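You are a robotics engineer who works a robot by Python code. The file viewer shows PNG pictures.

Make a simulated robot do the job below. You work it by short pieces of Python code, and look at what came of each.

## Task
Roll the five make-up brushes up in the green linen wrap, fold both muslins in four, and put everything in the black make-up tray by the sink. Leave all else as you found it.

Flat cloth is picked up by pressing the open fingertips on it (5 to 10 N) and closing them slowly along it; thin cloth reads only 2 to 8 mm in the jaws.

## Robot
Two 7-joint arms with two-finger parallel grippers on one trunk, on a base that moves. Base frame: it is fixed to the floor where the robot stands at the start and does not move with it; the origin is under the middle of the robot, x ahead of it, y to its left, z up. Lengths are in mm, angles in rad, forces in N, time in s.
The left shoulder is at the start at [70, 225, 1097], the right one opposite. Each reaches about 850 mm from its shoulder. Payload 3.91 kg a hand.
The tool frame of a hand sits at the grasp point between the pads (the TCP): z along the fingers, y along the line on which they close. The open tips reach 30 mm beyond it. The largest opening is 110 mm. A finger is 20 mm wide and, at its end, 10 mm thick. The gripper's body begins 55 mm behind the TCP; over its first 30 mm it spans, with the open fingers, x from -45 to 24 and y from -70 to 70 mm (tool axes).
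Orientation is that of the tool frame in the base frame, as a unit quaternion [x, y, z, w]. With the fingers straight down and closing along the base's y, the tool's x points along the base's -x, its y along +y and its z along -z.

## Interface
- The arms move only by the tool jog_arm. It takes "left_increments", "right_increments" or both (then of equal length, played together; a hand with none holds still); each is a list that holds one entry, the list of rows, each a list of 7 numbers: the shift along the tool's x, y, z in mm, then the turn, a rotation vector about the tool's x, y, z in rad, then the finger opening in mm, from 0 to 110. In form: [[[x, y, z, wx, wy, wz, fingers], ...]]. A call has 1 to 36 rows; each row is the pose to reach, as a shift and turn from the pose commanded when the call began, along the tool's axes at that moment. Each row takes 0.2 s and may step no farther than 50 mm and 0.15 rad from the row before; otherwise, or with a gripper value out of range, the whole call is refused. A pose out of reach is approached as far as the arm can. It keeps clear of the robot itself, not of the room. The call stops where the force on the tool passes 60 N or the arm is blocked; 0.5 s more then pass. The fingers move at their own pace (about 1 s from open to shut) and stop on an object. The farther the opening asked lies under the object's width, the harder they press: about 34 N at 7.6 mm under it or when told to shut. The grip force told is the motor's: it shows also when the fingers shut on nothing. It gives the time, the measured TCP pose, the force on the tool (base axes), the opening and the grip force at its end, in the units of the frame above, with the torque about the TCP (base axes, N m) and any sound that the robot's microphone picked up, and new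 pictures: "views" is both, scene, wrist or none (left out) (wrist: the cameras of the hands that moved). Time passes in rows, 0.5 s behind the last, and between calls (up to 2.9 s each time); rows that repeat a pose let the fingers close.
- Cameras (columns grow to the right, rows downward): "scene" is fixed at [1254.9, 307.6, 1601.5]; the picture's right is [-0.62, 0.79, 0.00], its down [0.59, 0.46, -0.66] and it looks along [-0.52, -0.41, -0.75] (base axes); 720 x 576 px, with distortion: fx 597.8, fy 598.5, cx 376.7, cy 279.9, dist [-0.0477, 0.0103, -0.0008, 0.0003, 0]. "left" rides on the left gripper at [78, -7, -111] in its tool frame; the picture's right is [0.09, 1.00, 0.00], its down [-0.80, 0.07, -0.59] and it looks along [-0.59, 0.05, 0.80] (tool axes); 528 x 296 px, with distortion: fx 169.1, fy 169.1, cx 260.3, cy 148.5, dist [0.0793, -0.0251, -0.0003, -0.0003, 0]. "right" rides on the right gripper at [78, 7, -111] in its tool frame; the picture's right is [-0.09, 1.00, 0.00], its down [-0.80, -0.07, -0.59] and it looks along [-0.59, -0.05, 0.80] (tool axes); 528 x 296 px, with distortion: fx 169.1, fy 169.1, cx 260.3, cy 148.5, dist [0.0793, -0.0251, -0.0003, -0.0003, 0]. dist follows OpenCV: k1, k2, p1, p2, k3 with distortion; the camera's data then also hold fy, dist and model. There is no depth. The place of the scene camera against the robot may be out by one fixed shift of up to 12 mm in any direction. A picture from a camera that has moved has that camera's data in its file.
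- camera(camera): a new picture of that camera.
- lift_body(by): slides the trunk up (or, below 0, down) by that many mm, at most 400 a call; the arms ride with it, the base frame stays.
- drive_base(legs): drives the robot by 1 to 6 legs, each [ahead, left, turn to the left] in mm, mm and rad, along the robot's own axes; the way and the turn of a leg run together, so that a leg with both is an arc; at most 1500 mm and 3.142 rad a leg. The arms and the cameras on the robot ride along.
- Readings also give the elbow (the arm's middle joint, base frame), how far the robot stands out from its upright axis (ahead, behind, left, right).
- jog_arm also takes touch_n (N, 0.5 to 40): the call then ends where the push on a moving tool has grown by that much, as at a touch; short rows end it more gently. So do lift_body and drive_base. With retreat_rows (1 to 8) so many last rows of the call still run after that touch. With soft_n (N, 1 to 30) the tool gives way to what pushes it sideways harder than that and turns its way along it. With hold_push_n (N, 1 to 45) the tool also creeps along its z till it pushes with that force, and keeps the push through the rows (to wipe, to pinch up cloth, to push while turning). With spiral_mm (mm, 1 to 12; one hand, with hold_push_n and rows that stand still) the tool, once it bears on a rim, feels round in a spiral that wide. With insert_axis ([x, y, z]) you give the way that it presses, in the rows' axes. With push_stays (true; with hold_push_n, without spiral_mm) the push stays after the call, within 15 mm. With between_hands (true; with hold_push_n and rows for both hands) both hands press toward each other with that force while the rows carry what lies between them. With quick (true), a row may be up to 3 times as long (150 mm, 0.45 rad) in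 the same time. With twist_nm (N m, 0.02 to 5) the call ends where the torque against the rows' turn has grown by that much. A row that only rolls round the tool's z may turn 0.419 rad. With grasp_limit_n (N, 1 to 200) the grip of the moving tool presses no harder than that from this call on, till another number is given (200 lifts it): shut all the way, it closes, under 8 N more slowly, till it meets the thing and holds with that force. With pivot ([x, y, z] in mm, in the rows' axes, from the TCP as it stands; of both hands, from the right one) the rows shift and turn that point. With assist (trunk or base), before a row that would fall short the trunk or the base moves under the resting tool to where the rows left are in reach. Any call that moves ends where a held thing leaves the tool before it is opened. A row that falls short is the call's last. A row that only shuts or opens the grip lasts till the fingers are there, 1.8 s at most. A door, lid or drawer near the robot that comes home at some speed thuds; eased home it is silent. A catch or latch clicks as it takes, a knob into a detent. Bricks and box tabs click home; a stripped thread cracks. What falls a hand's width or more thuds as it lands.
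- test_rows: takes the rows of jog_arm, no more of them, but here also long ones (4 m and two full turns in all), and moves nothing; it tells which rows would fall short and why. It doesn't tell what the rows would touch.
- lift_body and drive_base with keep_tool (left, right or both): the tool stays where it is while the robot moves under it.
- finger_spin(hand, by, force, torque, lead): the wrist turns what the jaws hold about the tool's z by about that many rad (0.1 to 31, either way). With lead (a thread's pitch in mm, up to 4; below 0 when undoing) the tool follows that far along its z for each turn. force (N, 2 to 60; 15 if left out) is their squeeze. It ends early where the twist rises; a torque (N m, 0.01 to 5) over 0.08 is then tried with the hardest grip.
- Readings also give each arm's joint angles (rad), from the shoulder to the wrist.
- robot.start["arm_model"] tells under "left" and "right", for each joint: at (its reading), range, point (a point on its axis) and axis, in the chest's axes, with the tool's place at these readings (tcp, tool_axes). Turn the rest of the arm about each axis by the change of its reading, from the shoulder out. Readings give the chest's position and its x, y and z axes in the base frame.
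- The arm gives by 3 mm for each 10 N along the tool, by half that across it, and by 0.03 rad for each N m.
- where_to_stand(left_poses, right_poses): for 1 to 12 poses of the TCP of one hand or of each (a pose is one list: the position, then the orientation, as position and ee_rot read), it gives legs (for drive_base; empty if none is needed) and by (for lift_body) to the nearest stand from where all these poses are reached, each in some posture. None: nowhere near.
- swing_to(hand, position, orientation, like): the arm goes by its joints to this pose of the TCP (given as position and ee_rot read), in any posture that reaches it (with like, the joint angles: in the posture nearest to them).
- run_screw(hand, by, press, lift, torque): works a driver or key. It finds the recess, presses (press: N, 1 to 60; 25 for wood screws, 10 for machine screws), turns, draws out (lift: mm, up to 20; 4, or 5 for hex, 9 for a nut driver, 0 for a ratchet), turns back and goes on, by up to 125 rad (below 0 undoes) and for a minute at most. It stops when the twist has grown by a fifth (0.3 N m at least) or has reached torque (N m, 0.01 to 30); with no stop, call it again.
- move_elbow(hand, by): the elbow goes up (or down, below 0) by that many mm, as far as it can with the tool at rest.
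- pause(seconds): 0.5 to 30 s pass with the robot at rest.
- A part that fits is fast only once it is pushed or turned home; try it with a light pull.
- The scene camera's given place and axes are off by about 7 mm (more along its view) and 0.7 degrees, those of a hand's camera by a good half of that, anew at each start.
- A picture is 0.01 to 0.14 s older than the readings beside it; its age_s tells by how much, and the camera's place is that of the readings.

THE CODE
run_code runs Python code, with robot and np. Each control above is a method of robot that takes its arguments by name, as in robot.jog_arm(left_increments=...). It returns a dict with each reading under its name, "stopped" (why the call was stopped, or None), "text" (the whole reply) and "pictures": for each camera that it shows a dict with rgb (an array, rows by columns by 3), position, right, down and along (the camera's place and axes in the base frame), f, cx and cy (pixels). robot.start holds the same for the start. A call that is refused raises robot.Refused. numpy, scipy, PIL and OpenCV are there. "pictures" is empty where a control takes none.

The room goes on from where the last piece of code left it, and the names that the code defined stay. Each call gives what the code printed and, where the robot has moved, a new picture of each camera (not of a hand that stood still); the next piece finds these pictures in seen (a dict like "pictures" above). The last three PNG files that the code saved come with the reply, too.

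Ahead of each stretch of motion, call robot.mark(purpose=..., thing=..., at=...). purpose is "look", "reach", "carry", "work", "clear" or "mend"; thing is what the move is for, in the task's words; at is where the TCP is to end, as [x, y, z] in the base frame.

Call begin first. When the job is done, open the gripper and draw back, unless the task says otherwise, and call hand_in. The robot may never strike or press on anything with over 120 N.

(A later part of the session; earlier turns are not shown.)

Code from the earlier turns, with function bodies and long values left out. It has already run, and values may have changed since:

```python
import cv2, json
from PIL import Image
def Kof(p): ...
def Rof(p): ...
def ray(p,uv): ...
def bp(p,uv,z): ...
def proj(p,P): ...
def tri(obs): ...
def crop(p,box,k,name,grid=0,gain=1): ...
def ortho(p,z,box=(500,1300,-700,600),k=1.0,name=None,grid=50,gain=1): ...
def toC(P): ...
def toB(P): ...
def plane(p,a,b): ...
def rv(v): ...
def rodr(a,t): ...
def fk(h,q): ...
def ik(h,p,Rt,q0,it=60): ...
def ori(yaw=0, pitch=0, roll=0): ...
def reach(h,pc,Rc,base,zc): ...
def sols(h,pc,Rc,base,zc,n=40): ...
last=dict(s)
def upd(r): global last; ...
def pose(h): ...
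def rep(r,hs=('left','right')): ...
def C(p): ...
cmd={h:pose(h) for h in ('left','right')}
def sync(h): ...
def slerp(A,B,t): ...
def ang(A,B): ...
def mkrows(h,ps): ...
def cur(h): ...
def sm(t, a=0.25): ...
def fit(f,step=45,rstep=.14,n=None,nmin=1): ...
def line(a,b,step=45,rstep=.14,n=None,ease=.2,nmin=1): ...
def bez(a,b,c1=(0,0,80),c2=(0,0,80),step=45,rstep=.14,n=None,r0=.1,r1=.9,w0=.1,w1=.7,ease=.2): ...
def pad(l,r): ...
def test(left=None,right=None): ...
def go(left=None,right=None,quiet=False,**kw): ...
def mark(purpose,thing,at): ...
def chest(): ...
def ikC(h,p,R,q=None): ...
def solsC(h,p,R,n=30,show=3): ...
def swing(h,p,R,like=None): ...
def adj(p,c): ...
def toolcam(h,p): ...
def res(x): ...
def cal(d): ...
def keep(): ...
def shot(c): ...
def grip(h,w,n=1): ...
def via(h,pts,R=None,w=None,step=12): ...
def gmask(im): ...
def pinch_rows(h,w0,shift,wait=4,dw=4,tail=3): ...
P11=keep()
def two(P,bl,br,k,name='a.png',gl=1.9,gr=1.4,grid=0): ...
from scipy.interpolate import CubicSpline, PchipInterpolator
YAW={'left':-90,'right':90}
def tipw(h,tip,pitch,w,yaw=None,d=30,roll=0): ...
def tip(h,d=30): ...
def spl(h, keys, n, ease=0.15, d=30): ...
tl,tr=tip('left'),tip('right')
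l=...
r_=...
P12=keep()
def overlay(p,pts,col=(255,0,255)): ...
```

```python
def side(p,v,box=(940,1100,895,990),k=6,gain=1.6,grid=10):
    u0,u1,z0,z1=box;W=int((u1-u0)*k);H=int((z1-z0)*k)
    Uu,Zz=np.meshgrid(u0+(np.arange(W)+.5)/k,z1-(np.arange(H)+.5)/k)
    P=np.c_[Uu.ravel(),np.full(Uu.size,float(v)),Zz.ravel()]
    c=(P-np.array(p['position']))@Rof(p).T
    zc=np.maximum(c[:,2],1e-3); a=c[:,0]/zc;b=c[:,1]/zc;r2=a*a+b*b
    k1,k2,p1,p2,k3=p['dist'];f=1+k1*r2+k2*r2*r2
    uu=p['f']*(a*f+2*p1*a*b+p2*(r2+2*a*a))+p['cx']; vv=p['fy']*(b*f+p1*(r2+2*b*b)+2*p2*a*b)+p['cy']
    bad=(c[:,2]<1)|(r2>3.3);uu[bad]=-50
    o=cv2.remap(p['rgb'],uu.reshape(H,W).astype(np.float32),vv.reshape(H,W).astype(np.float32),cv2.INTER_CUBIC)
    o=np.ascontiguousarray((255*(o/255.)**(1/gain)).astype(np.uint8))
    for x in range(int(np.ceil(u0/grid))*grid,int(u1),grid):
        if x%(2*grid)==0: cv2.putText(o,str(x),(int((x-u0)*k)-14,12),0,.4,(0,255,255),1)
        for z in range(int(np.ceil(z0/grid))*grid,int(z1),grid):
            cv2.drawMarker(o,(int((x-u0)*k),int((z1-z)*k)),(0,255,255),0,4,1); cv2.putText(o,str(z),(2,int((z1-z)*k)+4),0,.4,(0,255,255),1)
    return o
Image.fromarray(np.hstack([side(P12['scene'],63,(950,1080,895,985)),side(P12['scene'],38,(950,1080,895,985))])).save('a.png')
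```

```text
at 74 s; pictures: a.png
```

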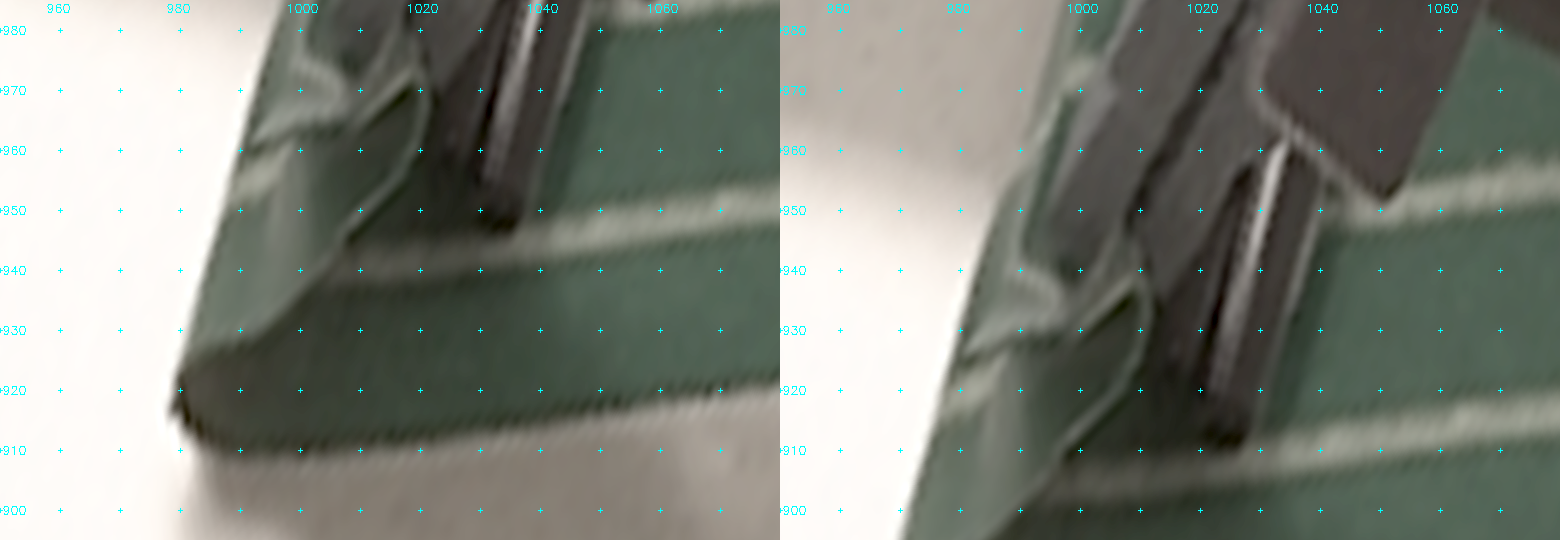

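```python
tl,tr=tip('left'),tip('right')
l=spl('left',[(*tl,-30,8),(1010,27.5,945,-25,16),(1025,27.5,945,-15,24),(1046,27.5,943,-5,24)],9)
r_=spl('right',[(*tr,-30,12),(1012,-117,945,-25,18),(1026,-117,945,-15,24),(1046,-117,943,-5,24)],9)
l=[tipw('left',tl+[2,0,1],-30,12)]*2+[(p,R,max(w,12)) for p,R,w in l]; r_=[tipw('right',tr+[1,0,1],-30,14)]*2+[(p,R,max(w,14)) for p,R,w in r_]
mark('work','green linen wrap',l[-1][0])
r=go(l,r_)
```

```text
t 76.4 stopped None
  left [1048.7   28.2  971.4] z [-0.08 -0.   -1.  ] x [-0.01  1.    0.  ] F [-0.8  0.4 -0.1] w 22.2 gf 0.0 q [ 1.99  0.48 -2.21  1.74 -1.11  0.36  1.22]
  right [1049.  -117.5  970.6] z [-0.08 -0.   -1.  ] x [-0.01 -1.    0.  ] F [ 0.1  0.8 -0.2] w 24.1 gf 0.0 q [ 1.9   0.11 -2.09  1.52 -1.12  0.43  1.41]
at 76 s; pictures: scene, right, left
```

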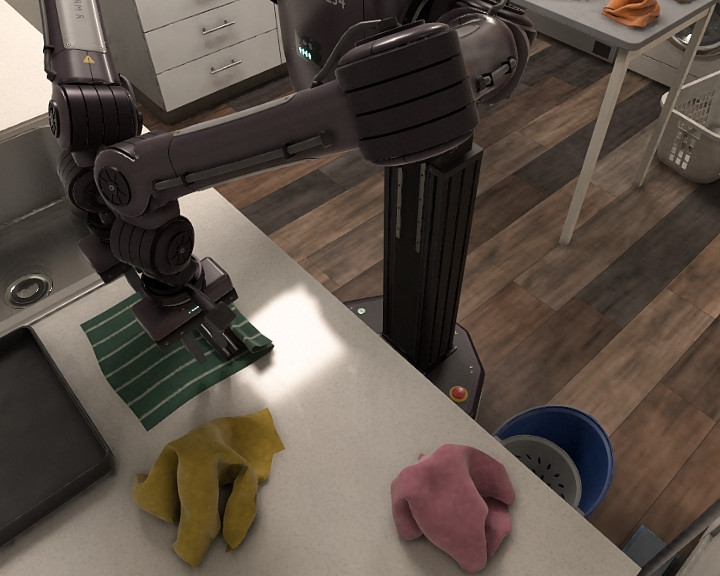

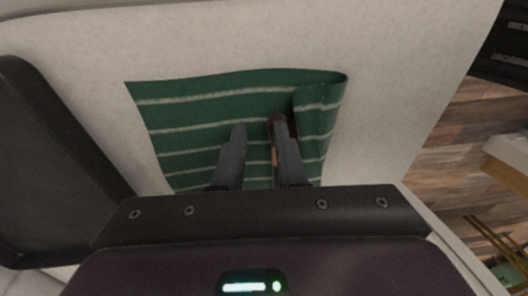

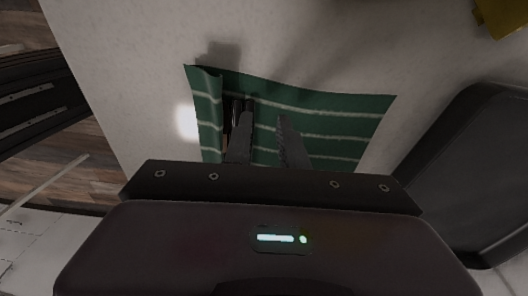

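```python
P13=keep()
two(P13,(170,50,290,170),(240,55,360,185),7,grid=20)
crop(P13['scene'],(180,280,290,380),9,'b.png',gain=1.7,grid=20)
Image.fromarray(np.hstack([side(P13['scene'],63,(950,1080,895,985)),side(P13['left'],63,(950,1080,895,985))])).save('c.png')
```

```text
at 76 s; pictures: a.png, b.png, c.png
```

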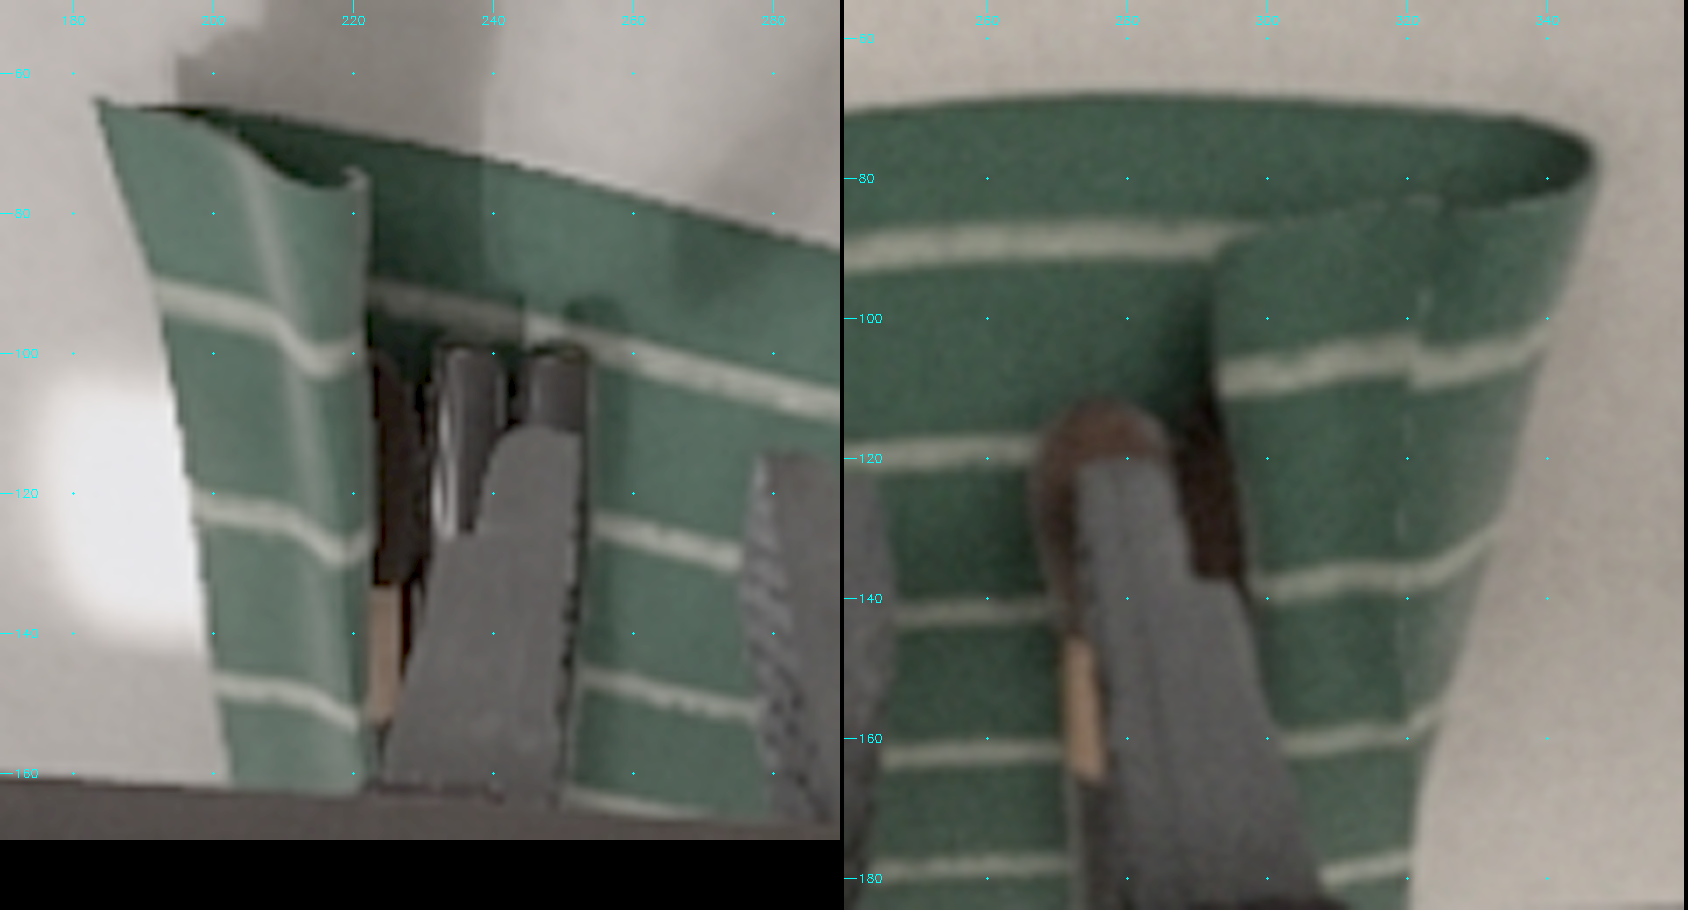

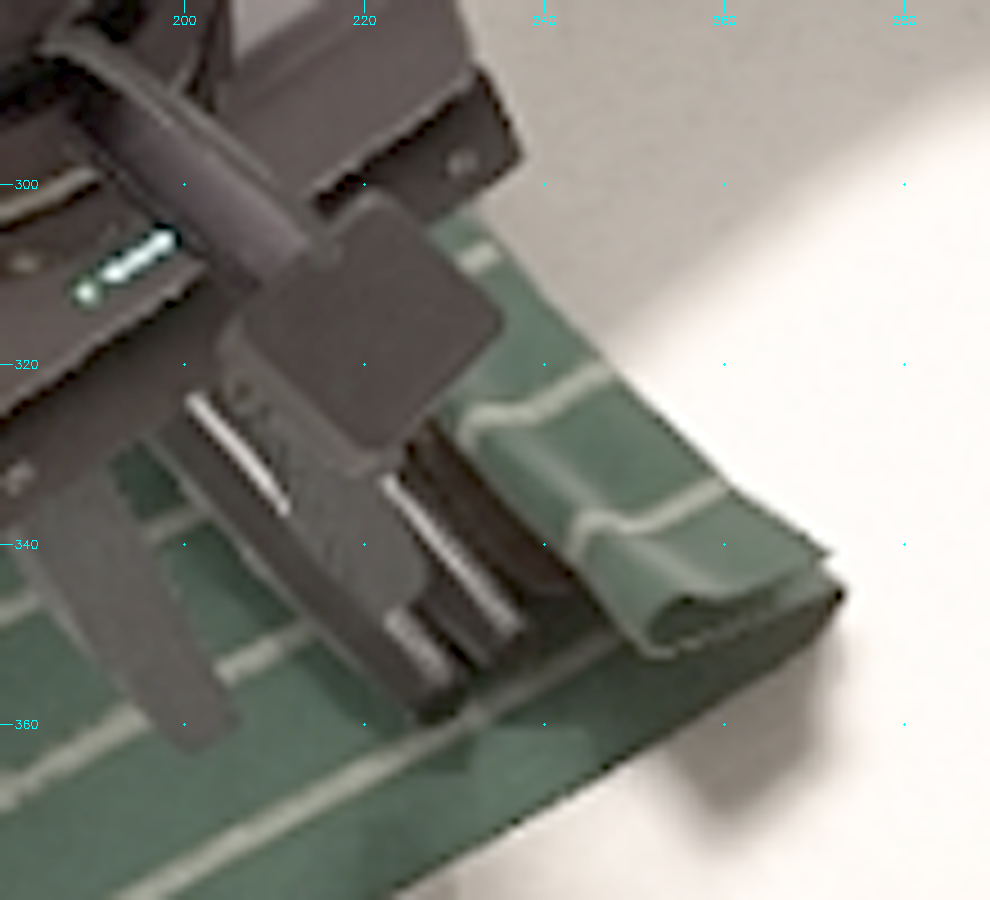

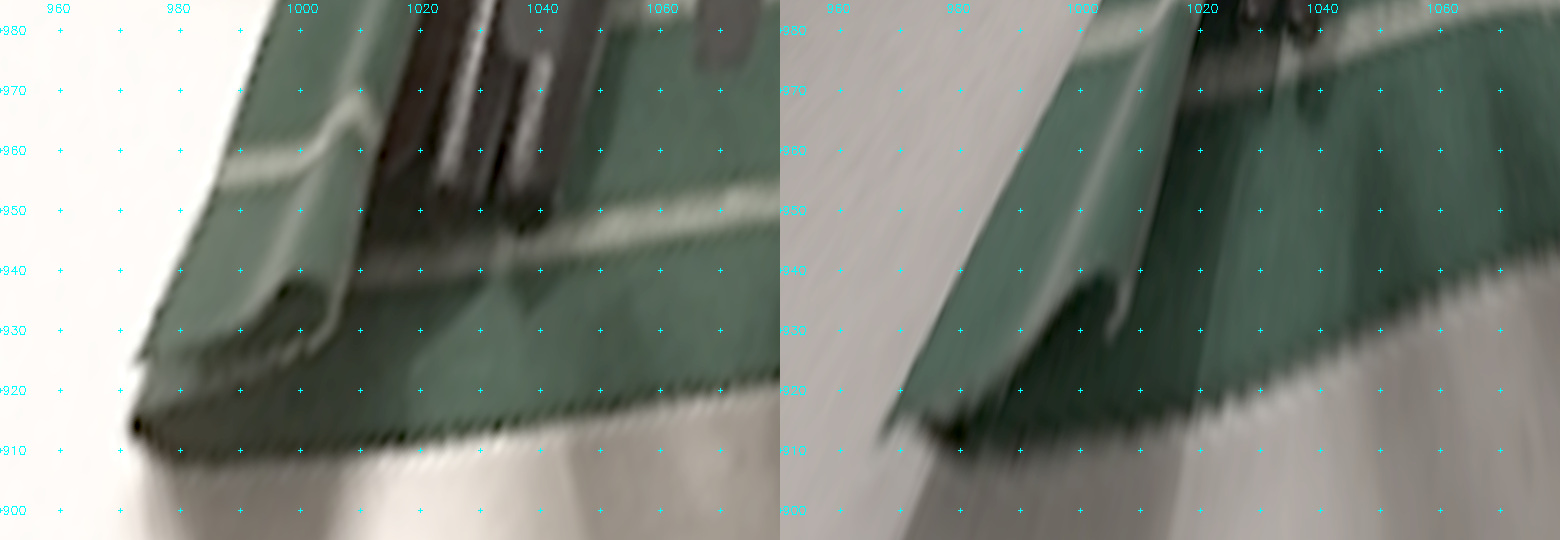

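```python
Lc,Sc,Rc=P13['left'],P13['scene'],P13['right']
def T2(a,b,n=''):
    X,e=tri([(Lc,a),(Sc,b)]);print(n,X.round(1),e)
T2((249.5,98.8),(228.5,357.8),'D tail')
T2((237.8,99),(235.5,351),'C tail')
T2((182.5,63.3),(271.8,340.8),'corner')
T2((191.5,90),(260,333.3),'stripe1 edge')
T2((196.5,121),(247.5,320.3),'stripe2 edge')
T2((209,94.5),(248.5,338),'stripe1 foot')
T2((216,101.5),(245,337),'stripe1 hump')
T2((218,128.5),(232.5,325),'stripe2 hump')
T2((211,123.5),(238,325),'stripe2 foot')
for z in (925,935,942):
    print(z,bp(Rc,[(321,107),(320,136),(319,159.5),(293,109),(297,138),(301,161),(340,103),(333,131),(324,157)],z)[:,:2].round().tolist())
print(bp(Rc,[(275,120),(290,125),(274,155)],921).round())
print(bp(Lc,[(222,100),(222,130),(221,152),(191.5,90),(196.5,121),(200,147)],938).round())
```

```text
D tail [1030.2   40.2  917.7] [array([-0., -0.]), array([-0.1, -0. ])]
C tail [1018.6   40.3  921.9] [array([-0.7, -0.2]), array([-0.5,  0.2])]
corner [974.9  67.3 931.6] [array([-0.3,  0.1]), array([-0.1,  0.2])]
stripe1 edge [979.5  46.8 932.9] [array([-0.2,  0.1]), array([-0.1,  0.1])]
stripe2 edge [977.8  13.7 929. ] [array([-0.2,  0.2]), array([-0.1,  0.2])]
stripe1 foot [997.9  48.  940.8] [array([0., 0.]), array([-0., -0.])]
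stripe1 hump [1000.4   40.3  935.8] [array([-1.6,  0.1]), array([-0.8,  0.7])]
stripe2 hump [1002.    14.3  939.5] [array([-1.1,  0.2]), array([-0.6,  0.6])]
stripe2 foot [995.1  17.3 936.7] [array([-0.6,  0.2]), array([-0.2,  0.4])]
925 [[986.0, -127.0], [983.0, -95.0], [980.0, -62.0], [1012.0, -129.0], [1007.0, -96.0], [1001.0, -63.0], [969.0, -129.0], [970.0, -99.0], [975.0, -65.0]]
935 [[990.0, -132.0], [987.0, -101.0], [985.0, -71.0], [1015.0, -133.0], [1010.0, -102.0], [1005.0, -72.0], [974.0, -133.0], [976.0, -105.0], [980.0, -74.0]]
942 [[993.0, -135.0], [991.0, -106.0], [988.0, -77.0], [1017.0, -136.0], [1012.0, -107.0], [1007.0, -78.0], [978.0, -136.0], [979.0, -110.0], [983.0, -80.0]]
[[1029. -118.  921.]
 [1014. -110.  921.]
 [1032.  -73.  921.]]
[[1008.   44.  938.]
 [1007.   13.  938.]
 [1004.  -16.  938.]
 [ 982.   49.  938.]
 [ 982.   19.  938.]
 [ 982.  -12.  938.]]
at 76 s; pictures: none, as the robot has not moved
```

```python
def cornerw(h,c,pitch,w,fing=1,outer=True):
    # pose with a given bottom corner of the far (fing=1) or near (-1) finger at c
    n=np.array([np.cos(np.radians(pitch)),0,np.sin(np.radians(pitch))])
    return tipw(h,np.array(c,float)-fing*n*(w/2+(10 if outer else 0)),pitch,w)
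def chain(h,ws,step=10,rstep=.1):
    out=[];a=cur(h)
    for b in ws:
        st=b[3] if len(b)>3 else step;b=b[:3]
        out+=line(a,b,step=st,rstep=rstep,ease=0);a=b
    return out
def sweep(h,v):
    return chain(h,[cornerw(h,(1040,v,954),-10,24)+(30,),cornerw(h,(995,v,954),-20,24)+(25,),cornerw(h,(980,v,946),-20,24)+(20,),
      cornerw(h,(987,v,942),-20,24),cornerw(h,(995,v,941.5),-20,24),cornerw(h,(1003,v,939.5),-20,24),cornerw(h,(1012,v,936.5),-20,24),cornerw(h,(1021,v,935),-20,24)])
l=sweep('left',20);r_=sweep('right',-110);print(len(l),len(r_))
t=test(l,r_)
mark('mend','green linen wrap',l[-1][0])
r=go(l,r_)
```

```text
9 9
every row is in reach
t 78.7 stopped None
  left [1011.1   21.   969.2] z [-0.33 -0.   -0.94] x [-0.01  1.   -0.  ] F [-1.8  1.2 -0.8] w 22.2 gf 0.0 q [ 1.94  0.42 -2.2   1.66 -1.21  0.61  1.16]
  right [1012.  -110.5  968.8] z [-0.34 -0.   -0.94] x [-0.01 -1.    0.  ] F [-0.1 -1.2 -0.1] w 24.1 gf 0.0 q [ 1.86  0.05 -2.09  1.42 -1.2   0.69  1.33]
at 79 s; pictures: scene, right, left
```

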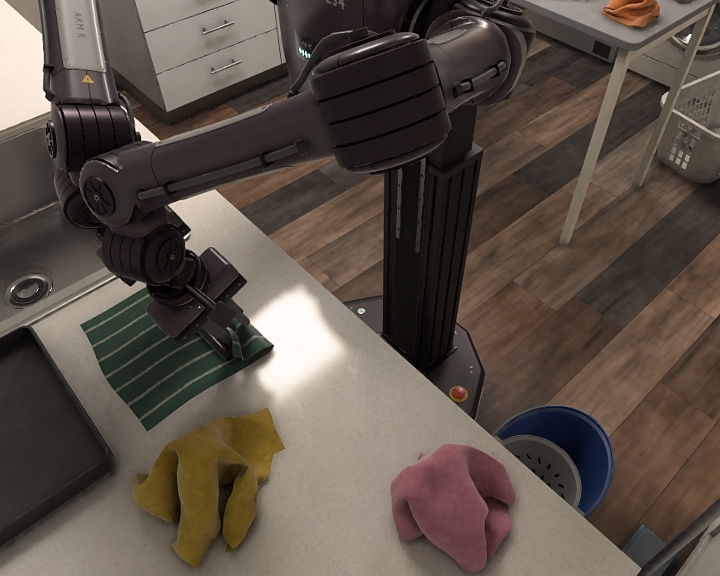

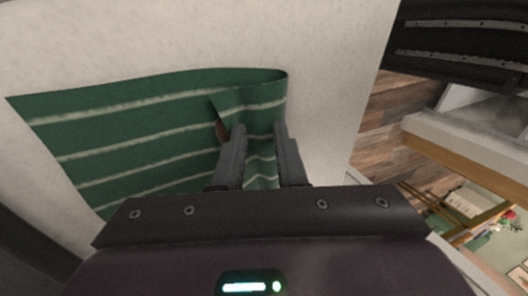

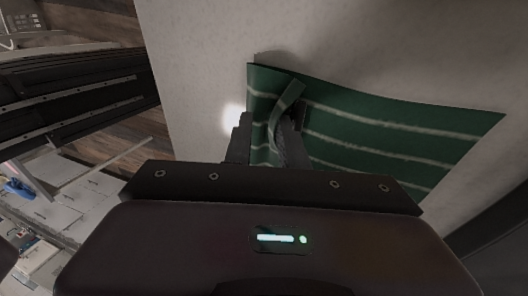

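```python
P14=keep()
two(P14,(220,50,340,175),(185,60,305,195),7,grid=20)
crop(P14['scene'],(180,280,290,380),9,'b.png',gain=1.7,grid=20)
```

```text
at 79 s; pictures: a.png, b.png
```

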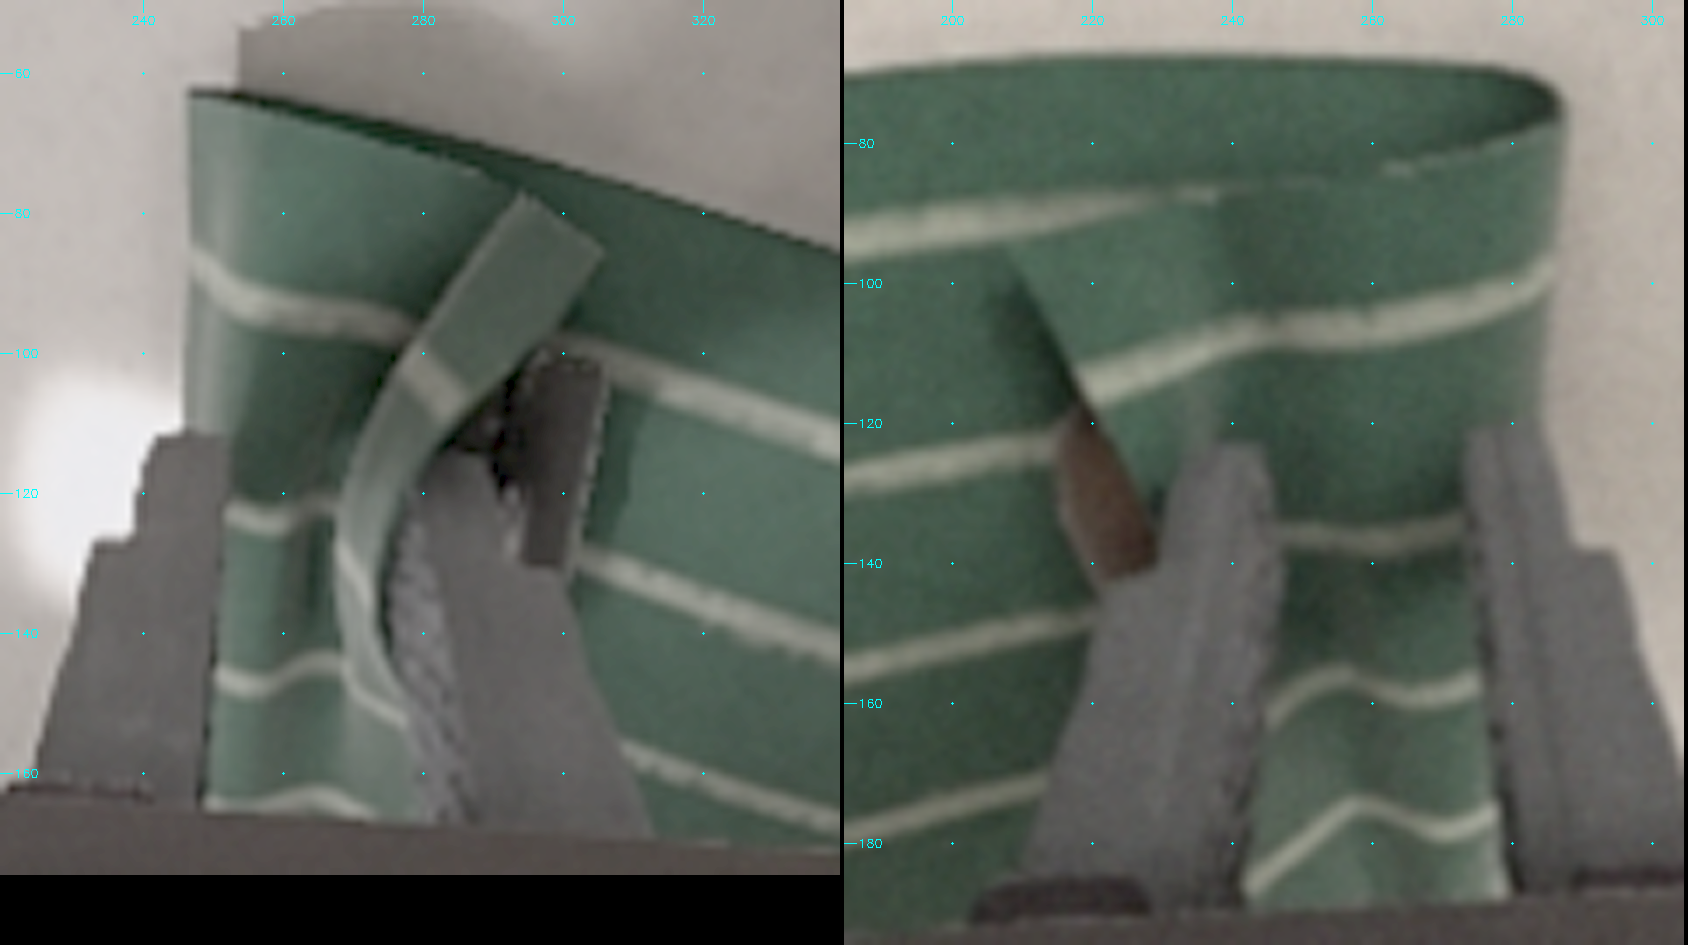

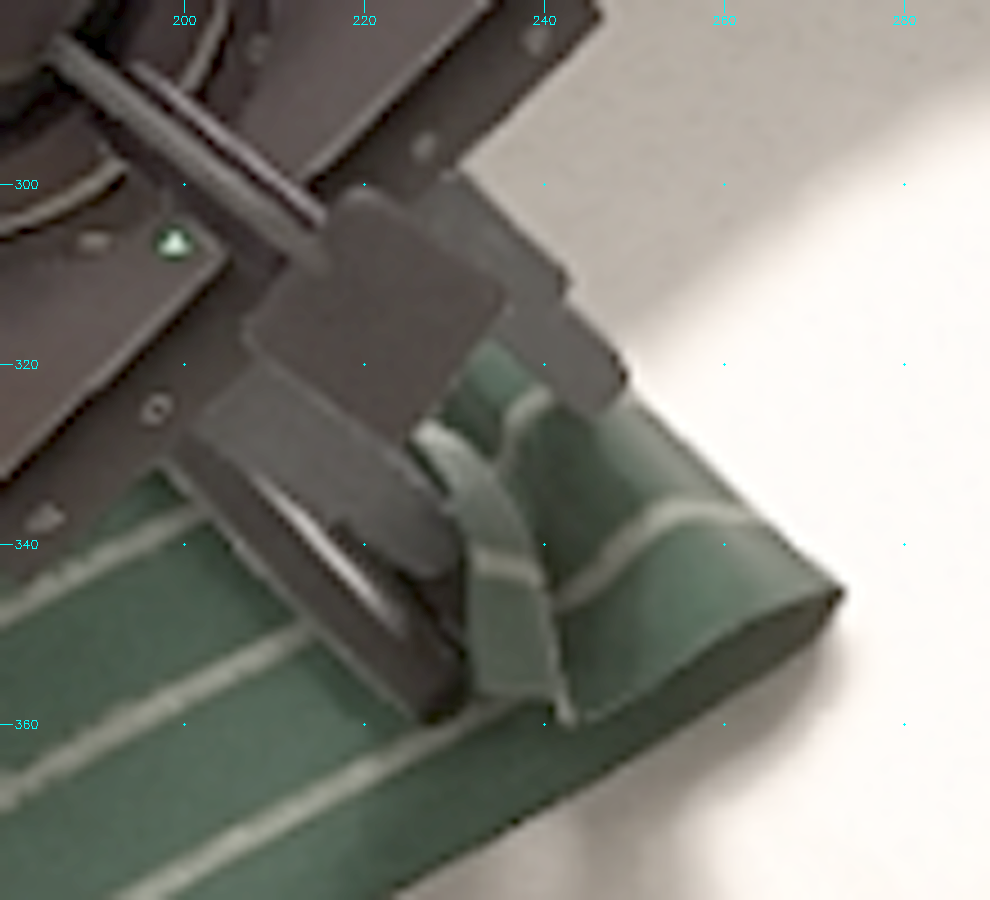

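```python
def sweep2(h,v):
    return chain(h,[cornerw(h,(1034,v,936),-16,24),cornerw(h,(1050,v,936),-8,24),cornerw(h,(1075,v,936),0,24)+(13,),cornerw(h,(1095,v,944),0,24)+(22,)])
l=sweep2('left',20);r_=sweep2('right',-110)
mark('mend','green linen wrap',l[-1][0])
r=go(l,r_)
```

```text
t 80.6 stopped None
  left [1072.8   20.9  972.5] z [ 0.01  0.   -1.  ] x [-0.01  1.    0.  ] F [-0.6  0.2  1.4] w 22.2 gf 0.2 q [ 1.98  0.45 -2.2   1.71 -1.09  0.29  1.23]
  right [1073.  -111.   972.4] z [ 0.01  0.   -1.  ] x [-0. -1. -0.] F [ 0.4 -1.1  0.1] w 24.1 gf 0.0 q [ 1.9   0.09 -2.09  1.48 -1.11  0.36  1.4 ]
at 81 s; pictures: scene, right, left
```

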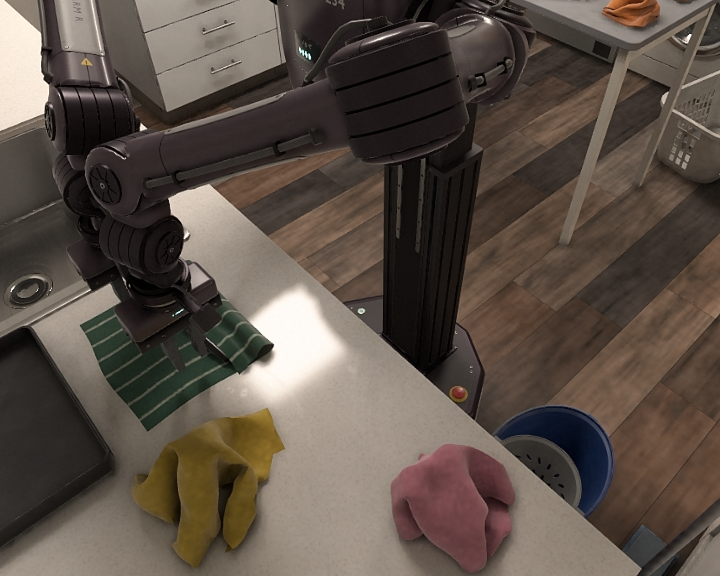

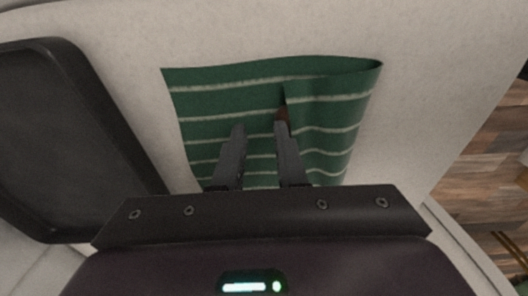

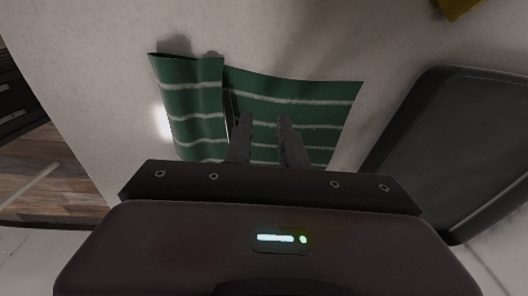

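```python
P15=keep()
two(P15,(135,35,255,175),(265,45,395,195),6,grid=20)
crop(P15['scene'],(180,280,290,385),9,'b.png',gain=1.7,grid=20)
a=ortho(P15['left'],928,box=(950,1190,-60,90),k=4,grid=20,gain=1.8)
b=ortho(P15['right'],928,box=(950,1190,-190,-40),k=4,grid=20,gain=1.3)
Image.fromarray(np.hstack([a,b])).save('c.png')
print(bp(P15['left'],[(363.5,81.5),(335,130)],909).round(1),bp(P15['right'],[(161,68),(178,125)],909).round(1))
```

```text
[[1169.    56.1  909. ]
 [1161.6    1.2  909. ]] [[1155.2 -163.2  909. ]
 [1162.6 -107.4  909. ]]
at 81 s; pictures: a.png, b.png, c.png
```

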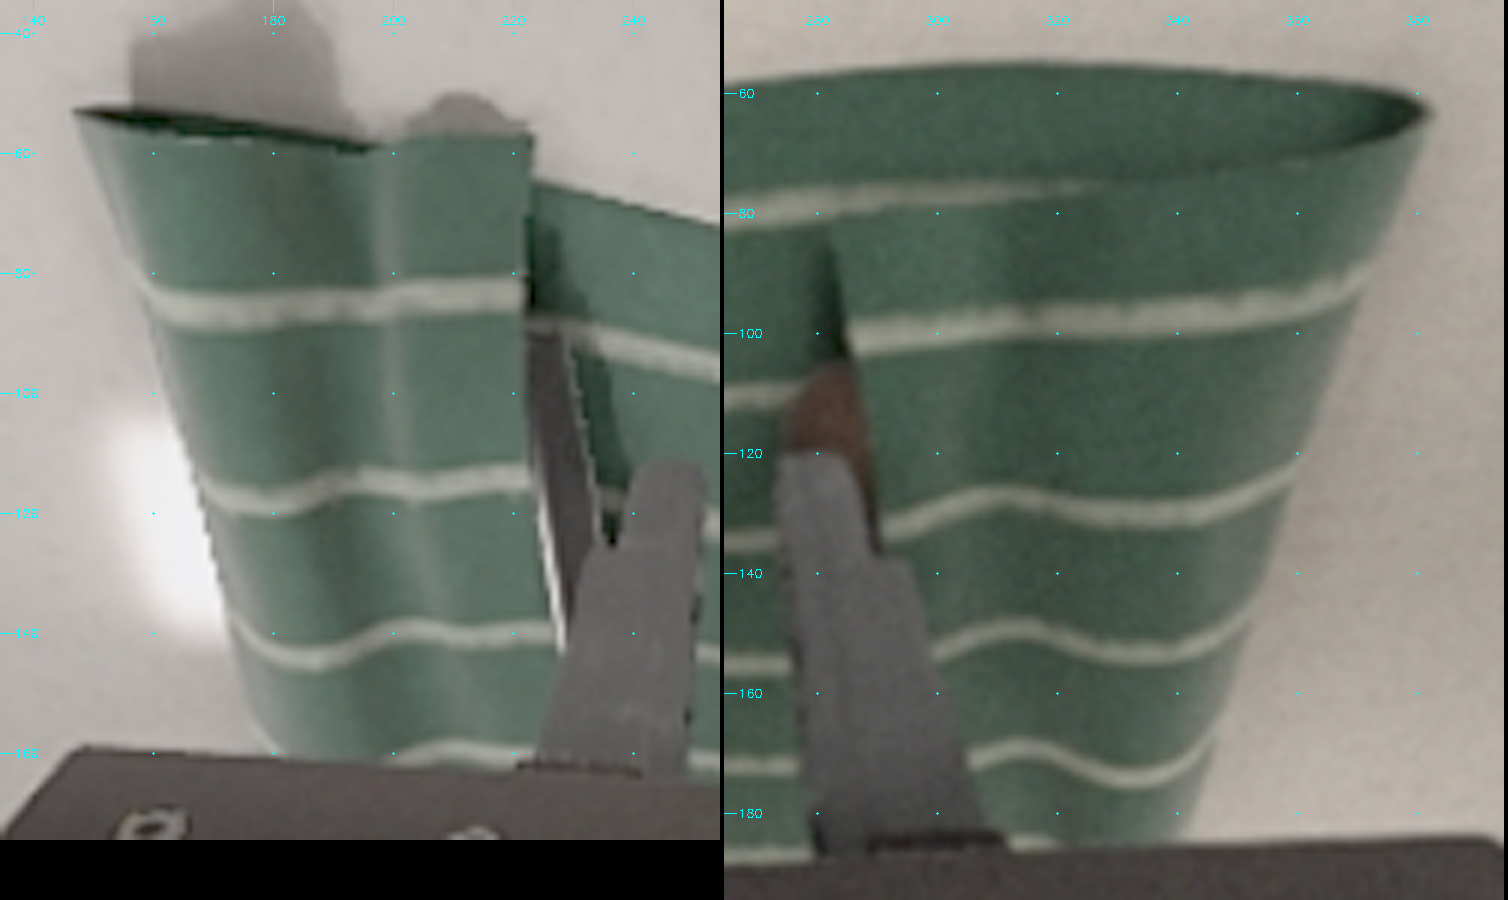

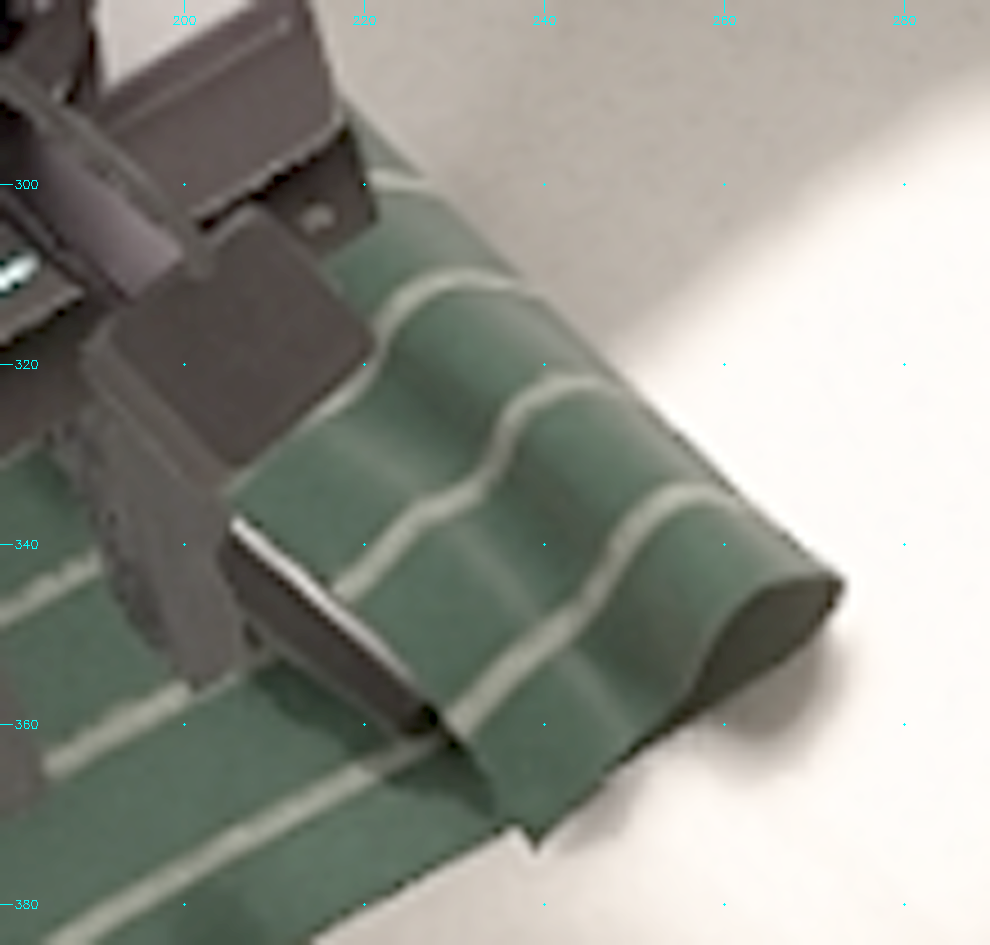

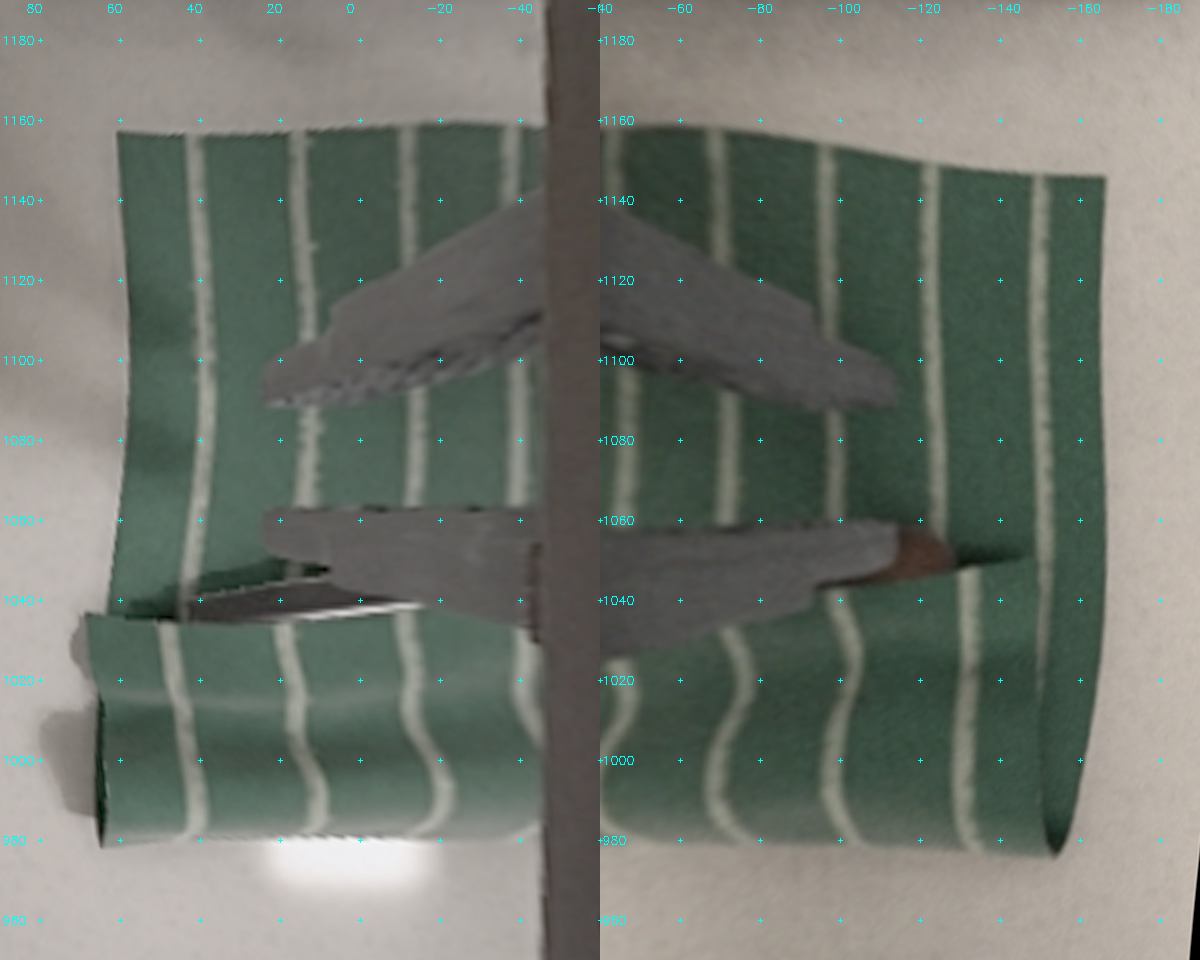

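```python
VL,VR=19,-106
l=spl('left',[(*tip('left'),0,24),(1045,VL,955,0,60),(1014,VL,950,0,92),(1011,VL,930,0,92),(1011,VL,913.5,0,92)],10)
r_=spl('right',[(*tip('right'),0,24),(1047,VR,955,0,60),(1018,VR,950,0,98),(1015,VR,930,0,98),(1015,VR,913.5,0,98)],10)
l=l[:5]+[l[4]]+l[5:];r_=r_[:5]+[r_[4]]+r_[5:]
for a in l: print(tuple((a[0]+30*a[1][:,2]).round()),round(a[2]),end=' ')
t=test(l,r_)
```

```text
(np.float64(1070.0), np.float64(20.0), np.float64(946.0)) 28 (np.float64(1061.0), np.float64(19.0), np.float64(951.0)) 40 (np.float64(1051.0), np.float64(19.0), np.float64(954.0)) 53 (np.float64(1040.0), np.float64(19.0), np.float64(955.0)) 65 (np.float64(1027.0), np.float64(19.0), np.float64(954.0)) 80 (np.float64(1027.0), np.float64(19.0), np.float64(954.0)) 80 (np.float64(1016.0), np.float64(19.0), np.float64(951.0)) 91 (np.float64(1012.0), np.float64(19.0), np.float64(945.0)) 92 (np.float64(1011.0), np.float64(19.0), np.float64(930.0)) 92 (np.float64(1011.0), np.float64(19.0), np.float64(918.0)) 92 (np.float64(1011.0), np.float64(19.0), np.float64(914.0)) 92 every row is in reach
at 81 s; pictures: scene
```

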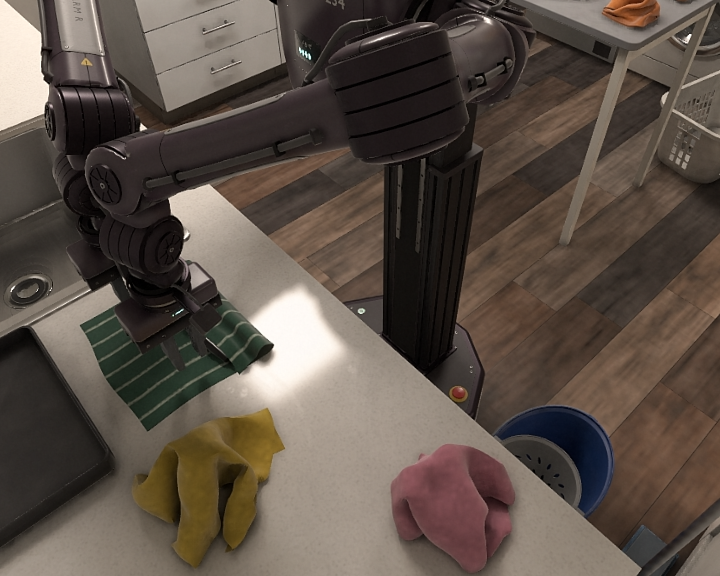

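```python
l.pop(5);r_.pop(5)
mark('work','green linen wrap',l[-1][0])
r=go(l,r_)
l=[tipw('left',(1011,VL,913.5),0,w) for w in (80,72,64,56,48,40)];r_=[tipw('right',(1014-i*.4,VR,913.5),0,w) for i,w in enumerate((84,74,64,56,48,40))]
r=go(l,r_,grasp_limit_n=4)
```

```text
t 83.1 stopped None
  left [1011.5   19.7  941.9] z [ 0.01 -0.   -1.  ] x [-0.01  1.   -0.  ] F [-0.6  0.8 -0.1] w 93.1 gf 0.1 q [ 1.95  0.52 -2.2   1.93 -1.05  0.15  1.35]
  right [1015.2 -106.4  941.4] z [ 0.01 -0.   -1.  ] x [-0. -1.  0.] F [0.9 1.  2.2] w 99.2 gf 0.0 q [ 1.86  0.12 -2.07  1.68 -1.08  0.22  1.55]
t 93.3 stopped None
  left [1011.4   19.8  941.8] z [ 0.  0. -1.] x [-0.01  1.    0.  ] F [-1.2  0.9  1.9] w 55.6 gf 5.6 q [ 1.94  0.52 -2.2   1.93 -1.05  0.15  1.35]
  right [1012.8 -107.1  941.4] z [ 0.01 -0.   -1.  ] x [-0. -1.  0.] F [ 1.1 -1.5  1.8] w 66.7 gf 3.4 q [ 1.85  0.12 -2.07  1.68 -1.09  0.22  1.55]
at 93 s; pictures: scene, right, left
```

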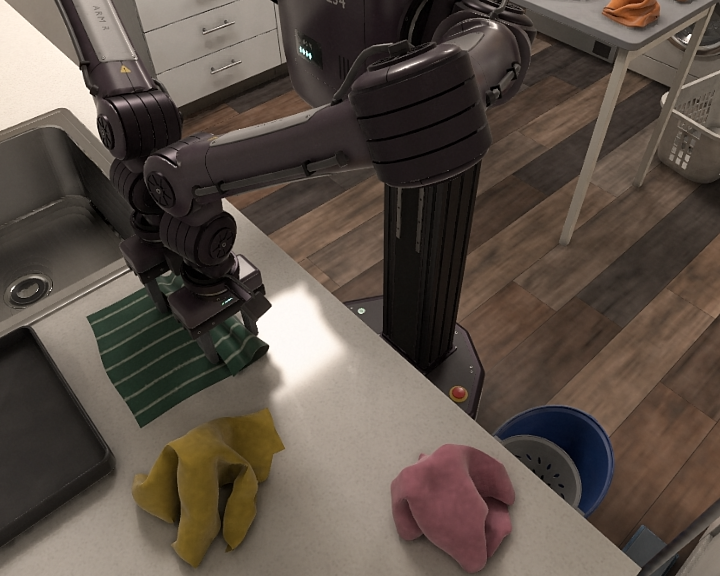

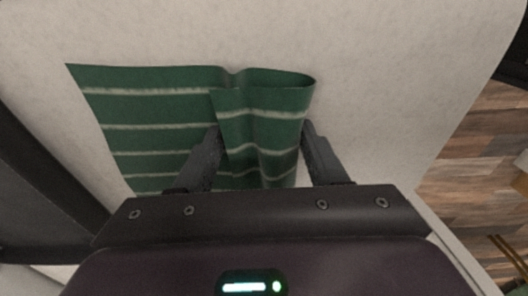

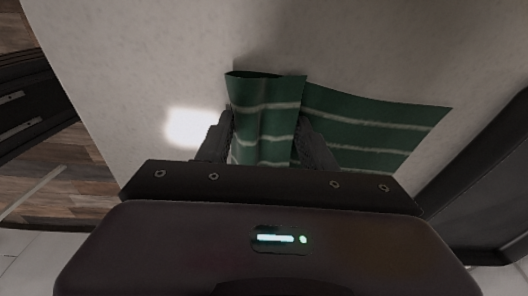

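```python
P16=keep()
two(P16,(205,55,335,185),(190,55,330,195),6,grid=20)
crop(P16['scene'],(170,280,290,390),9,'b.png',gain=1.7,grid=20)
print(last['chest position'],last['left_elbow'])
```

```text
[551.3, -208.2, 1256.8] [926.0, 93.0, 1344.0]
at 93 s; pictures: a.png, b.png
```

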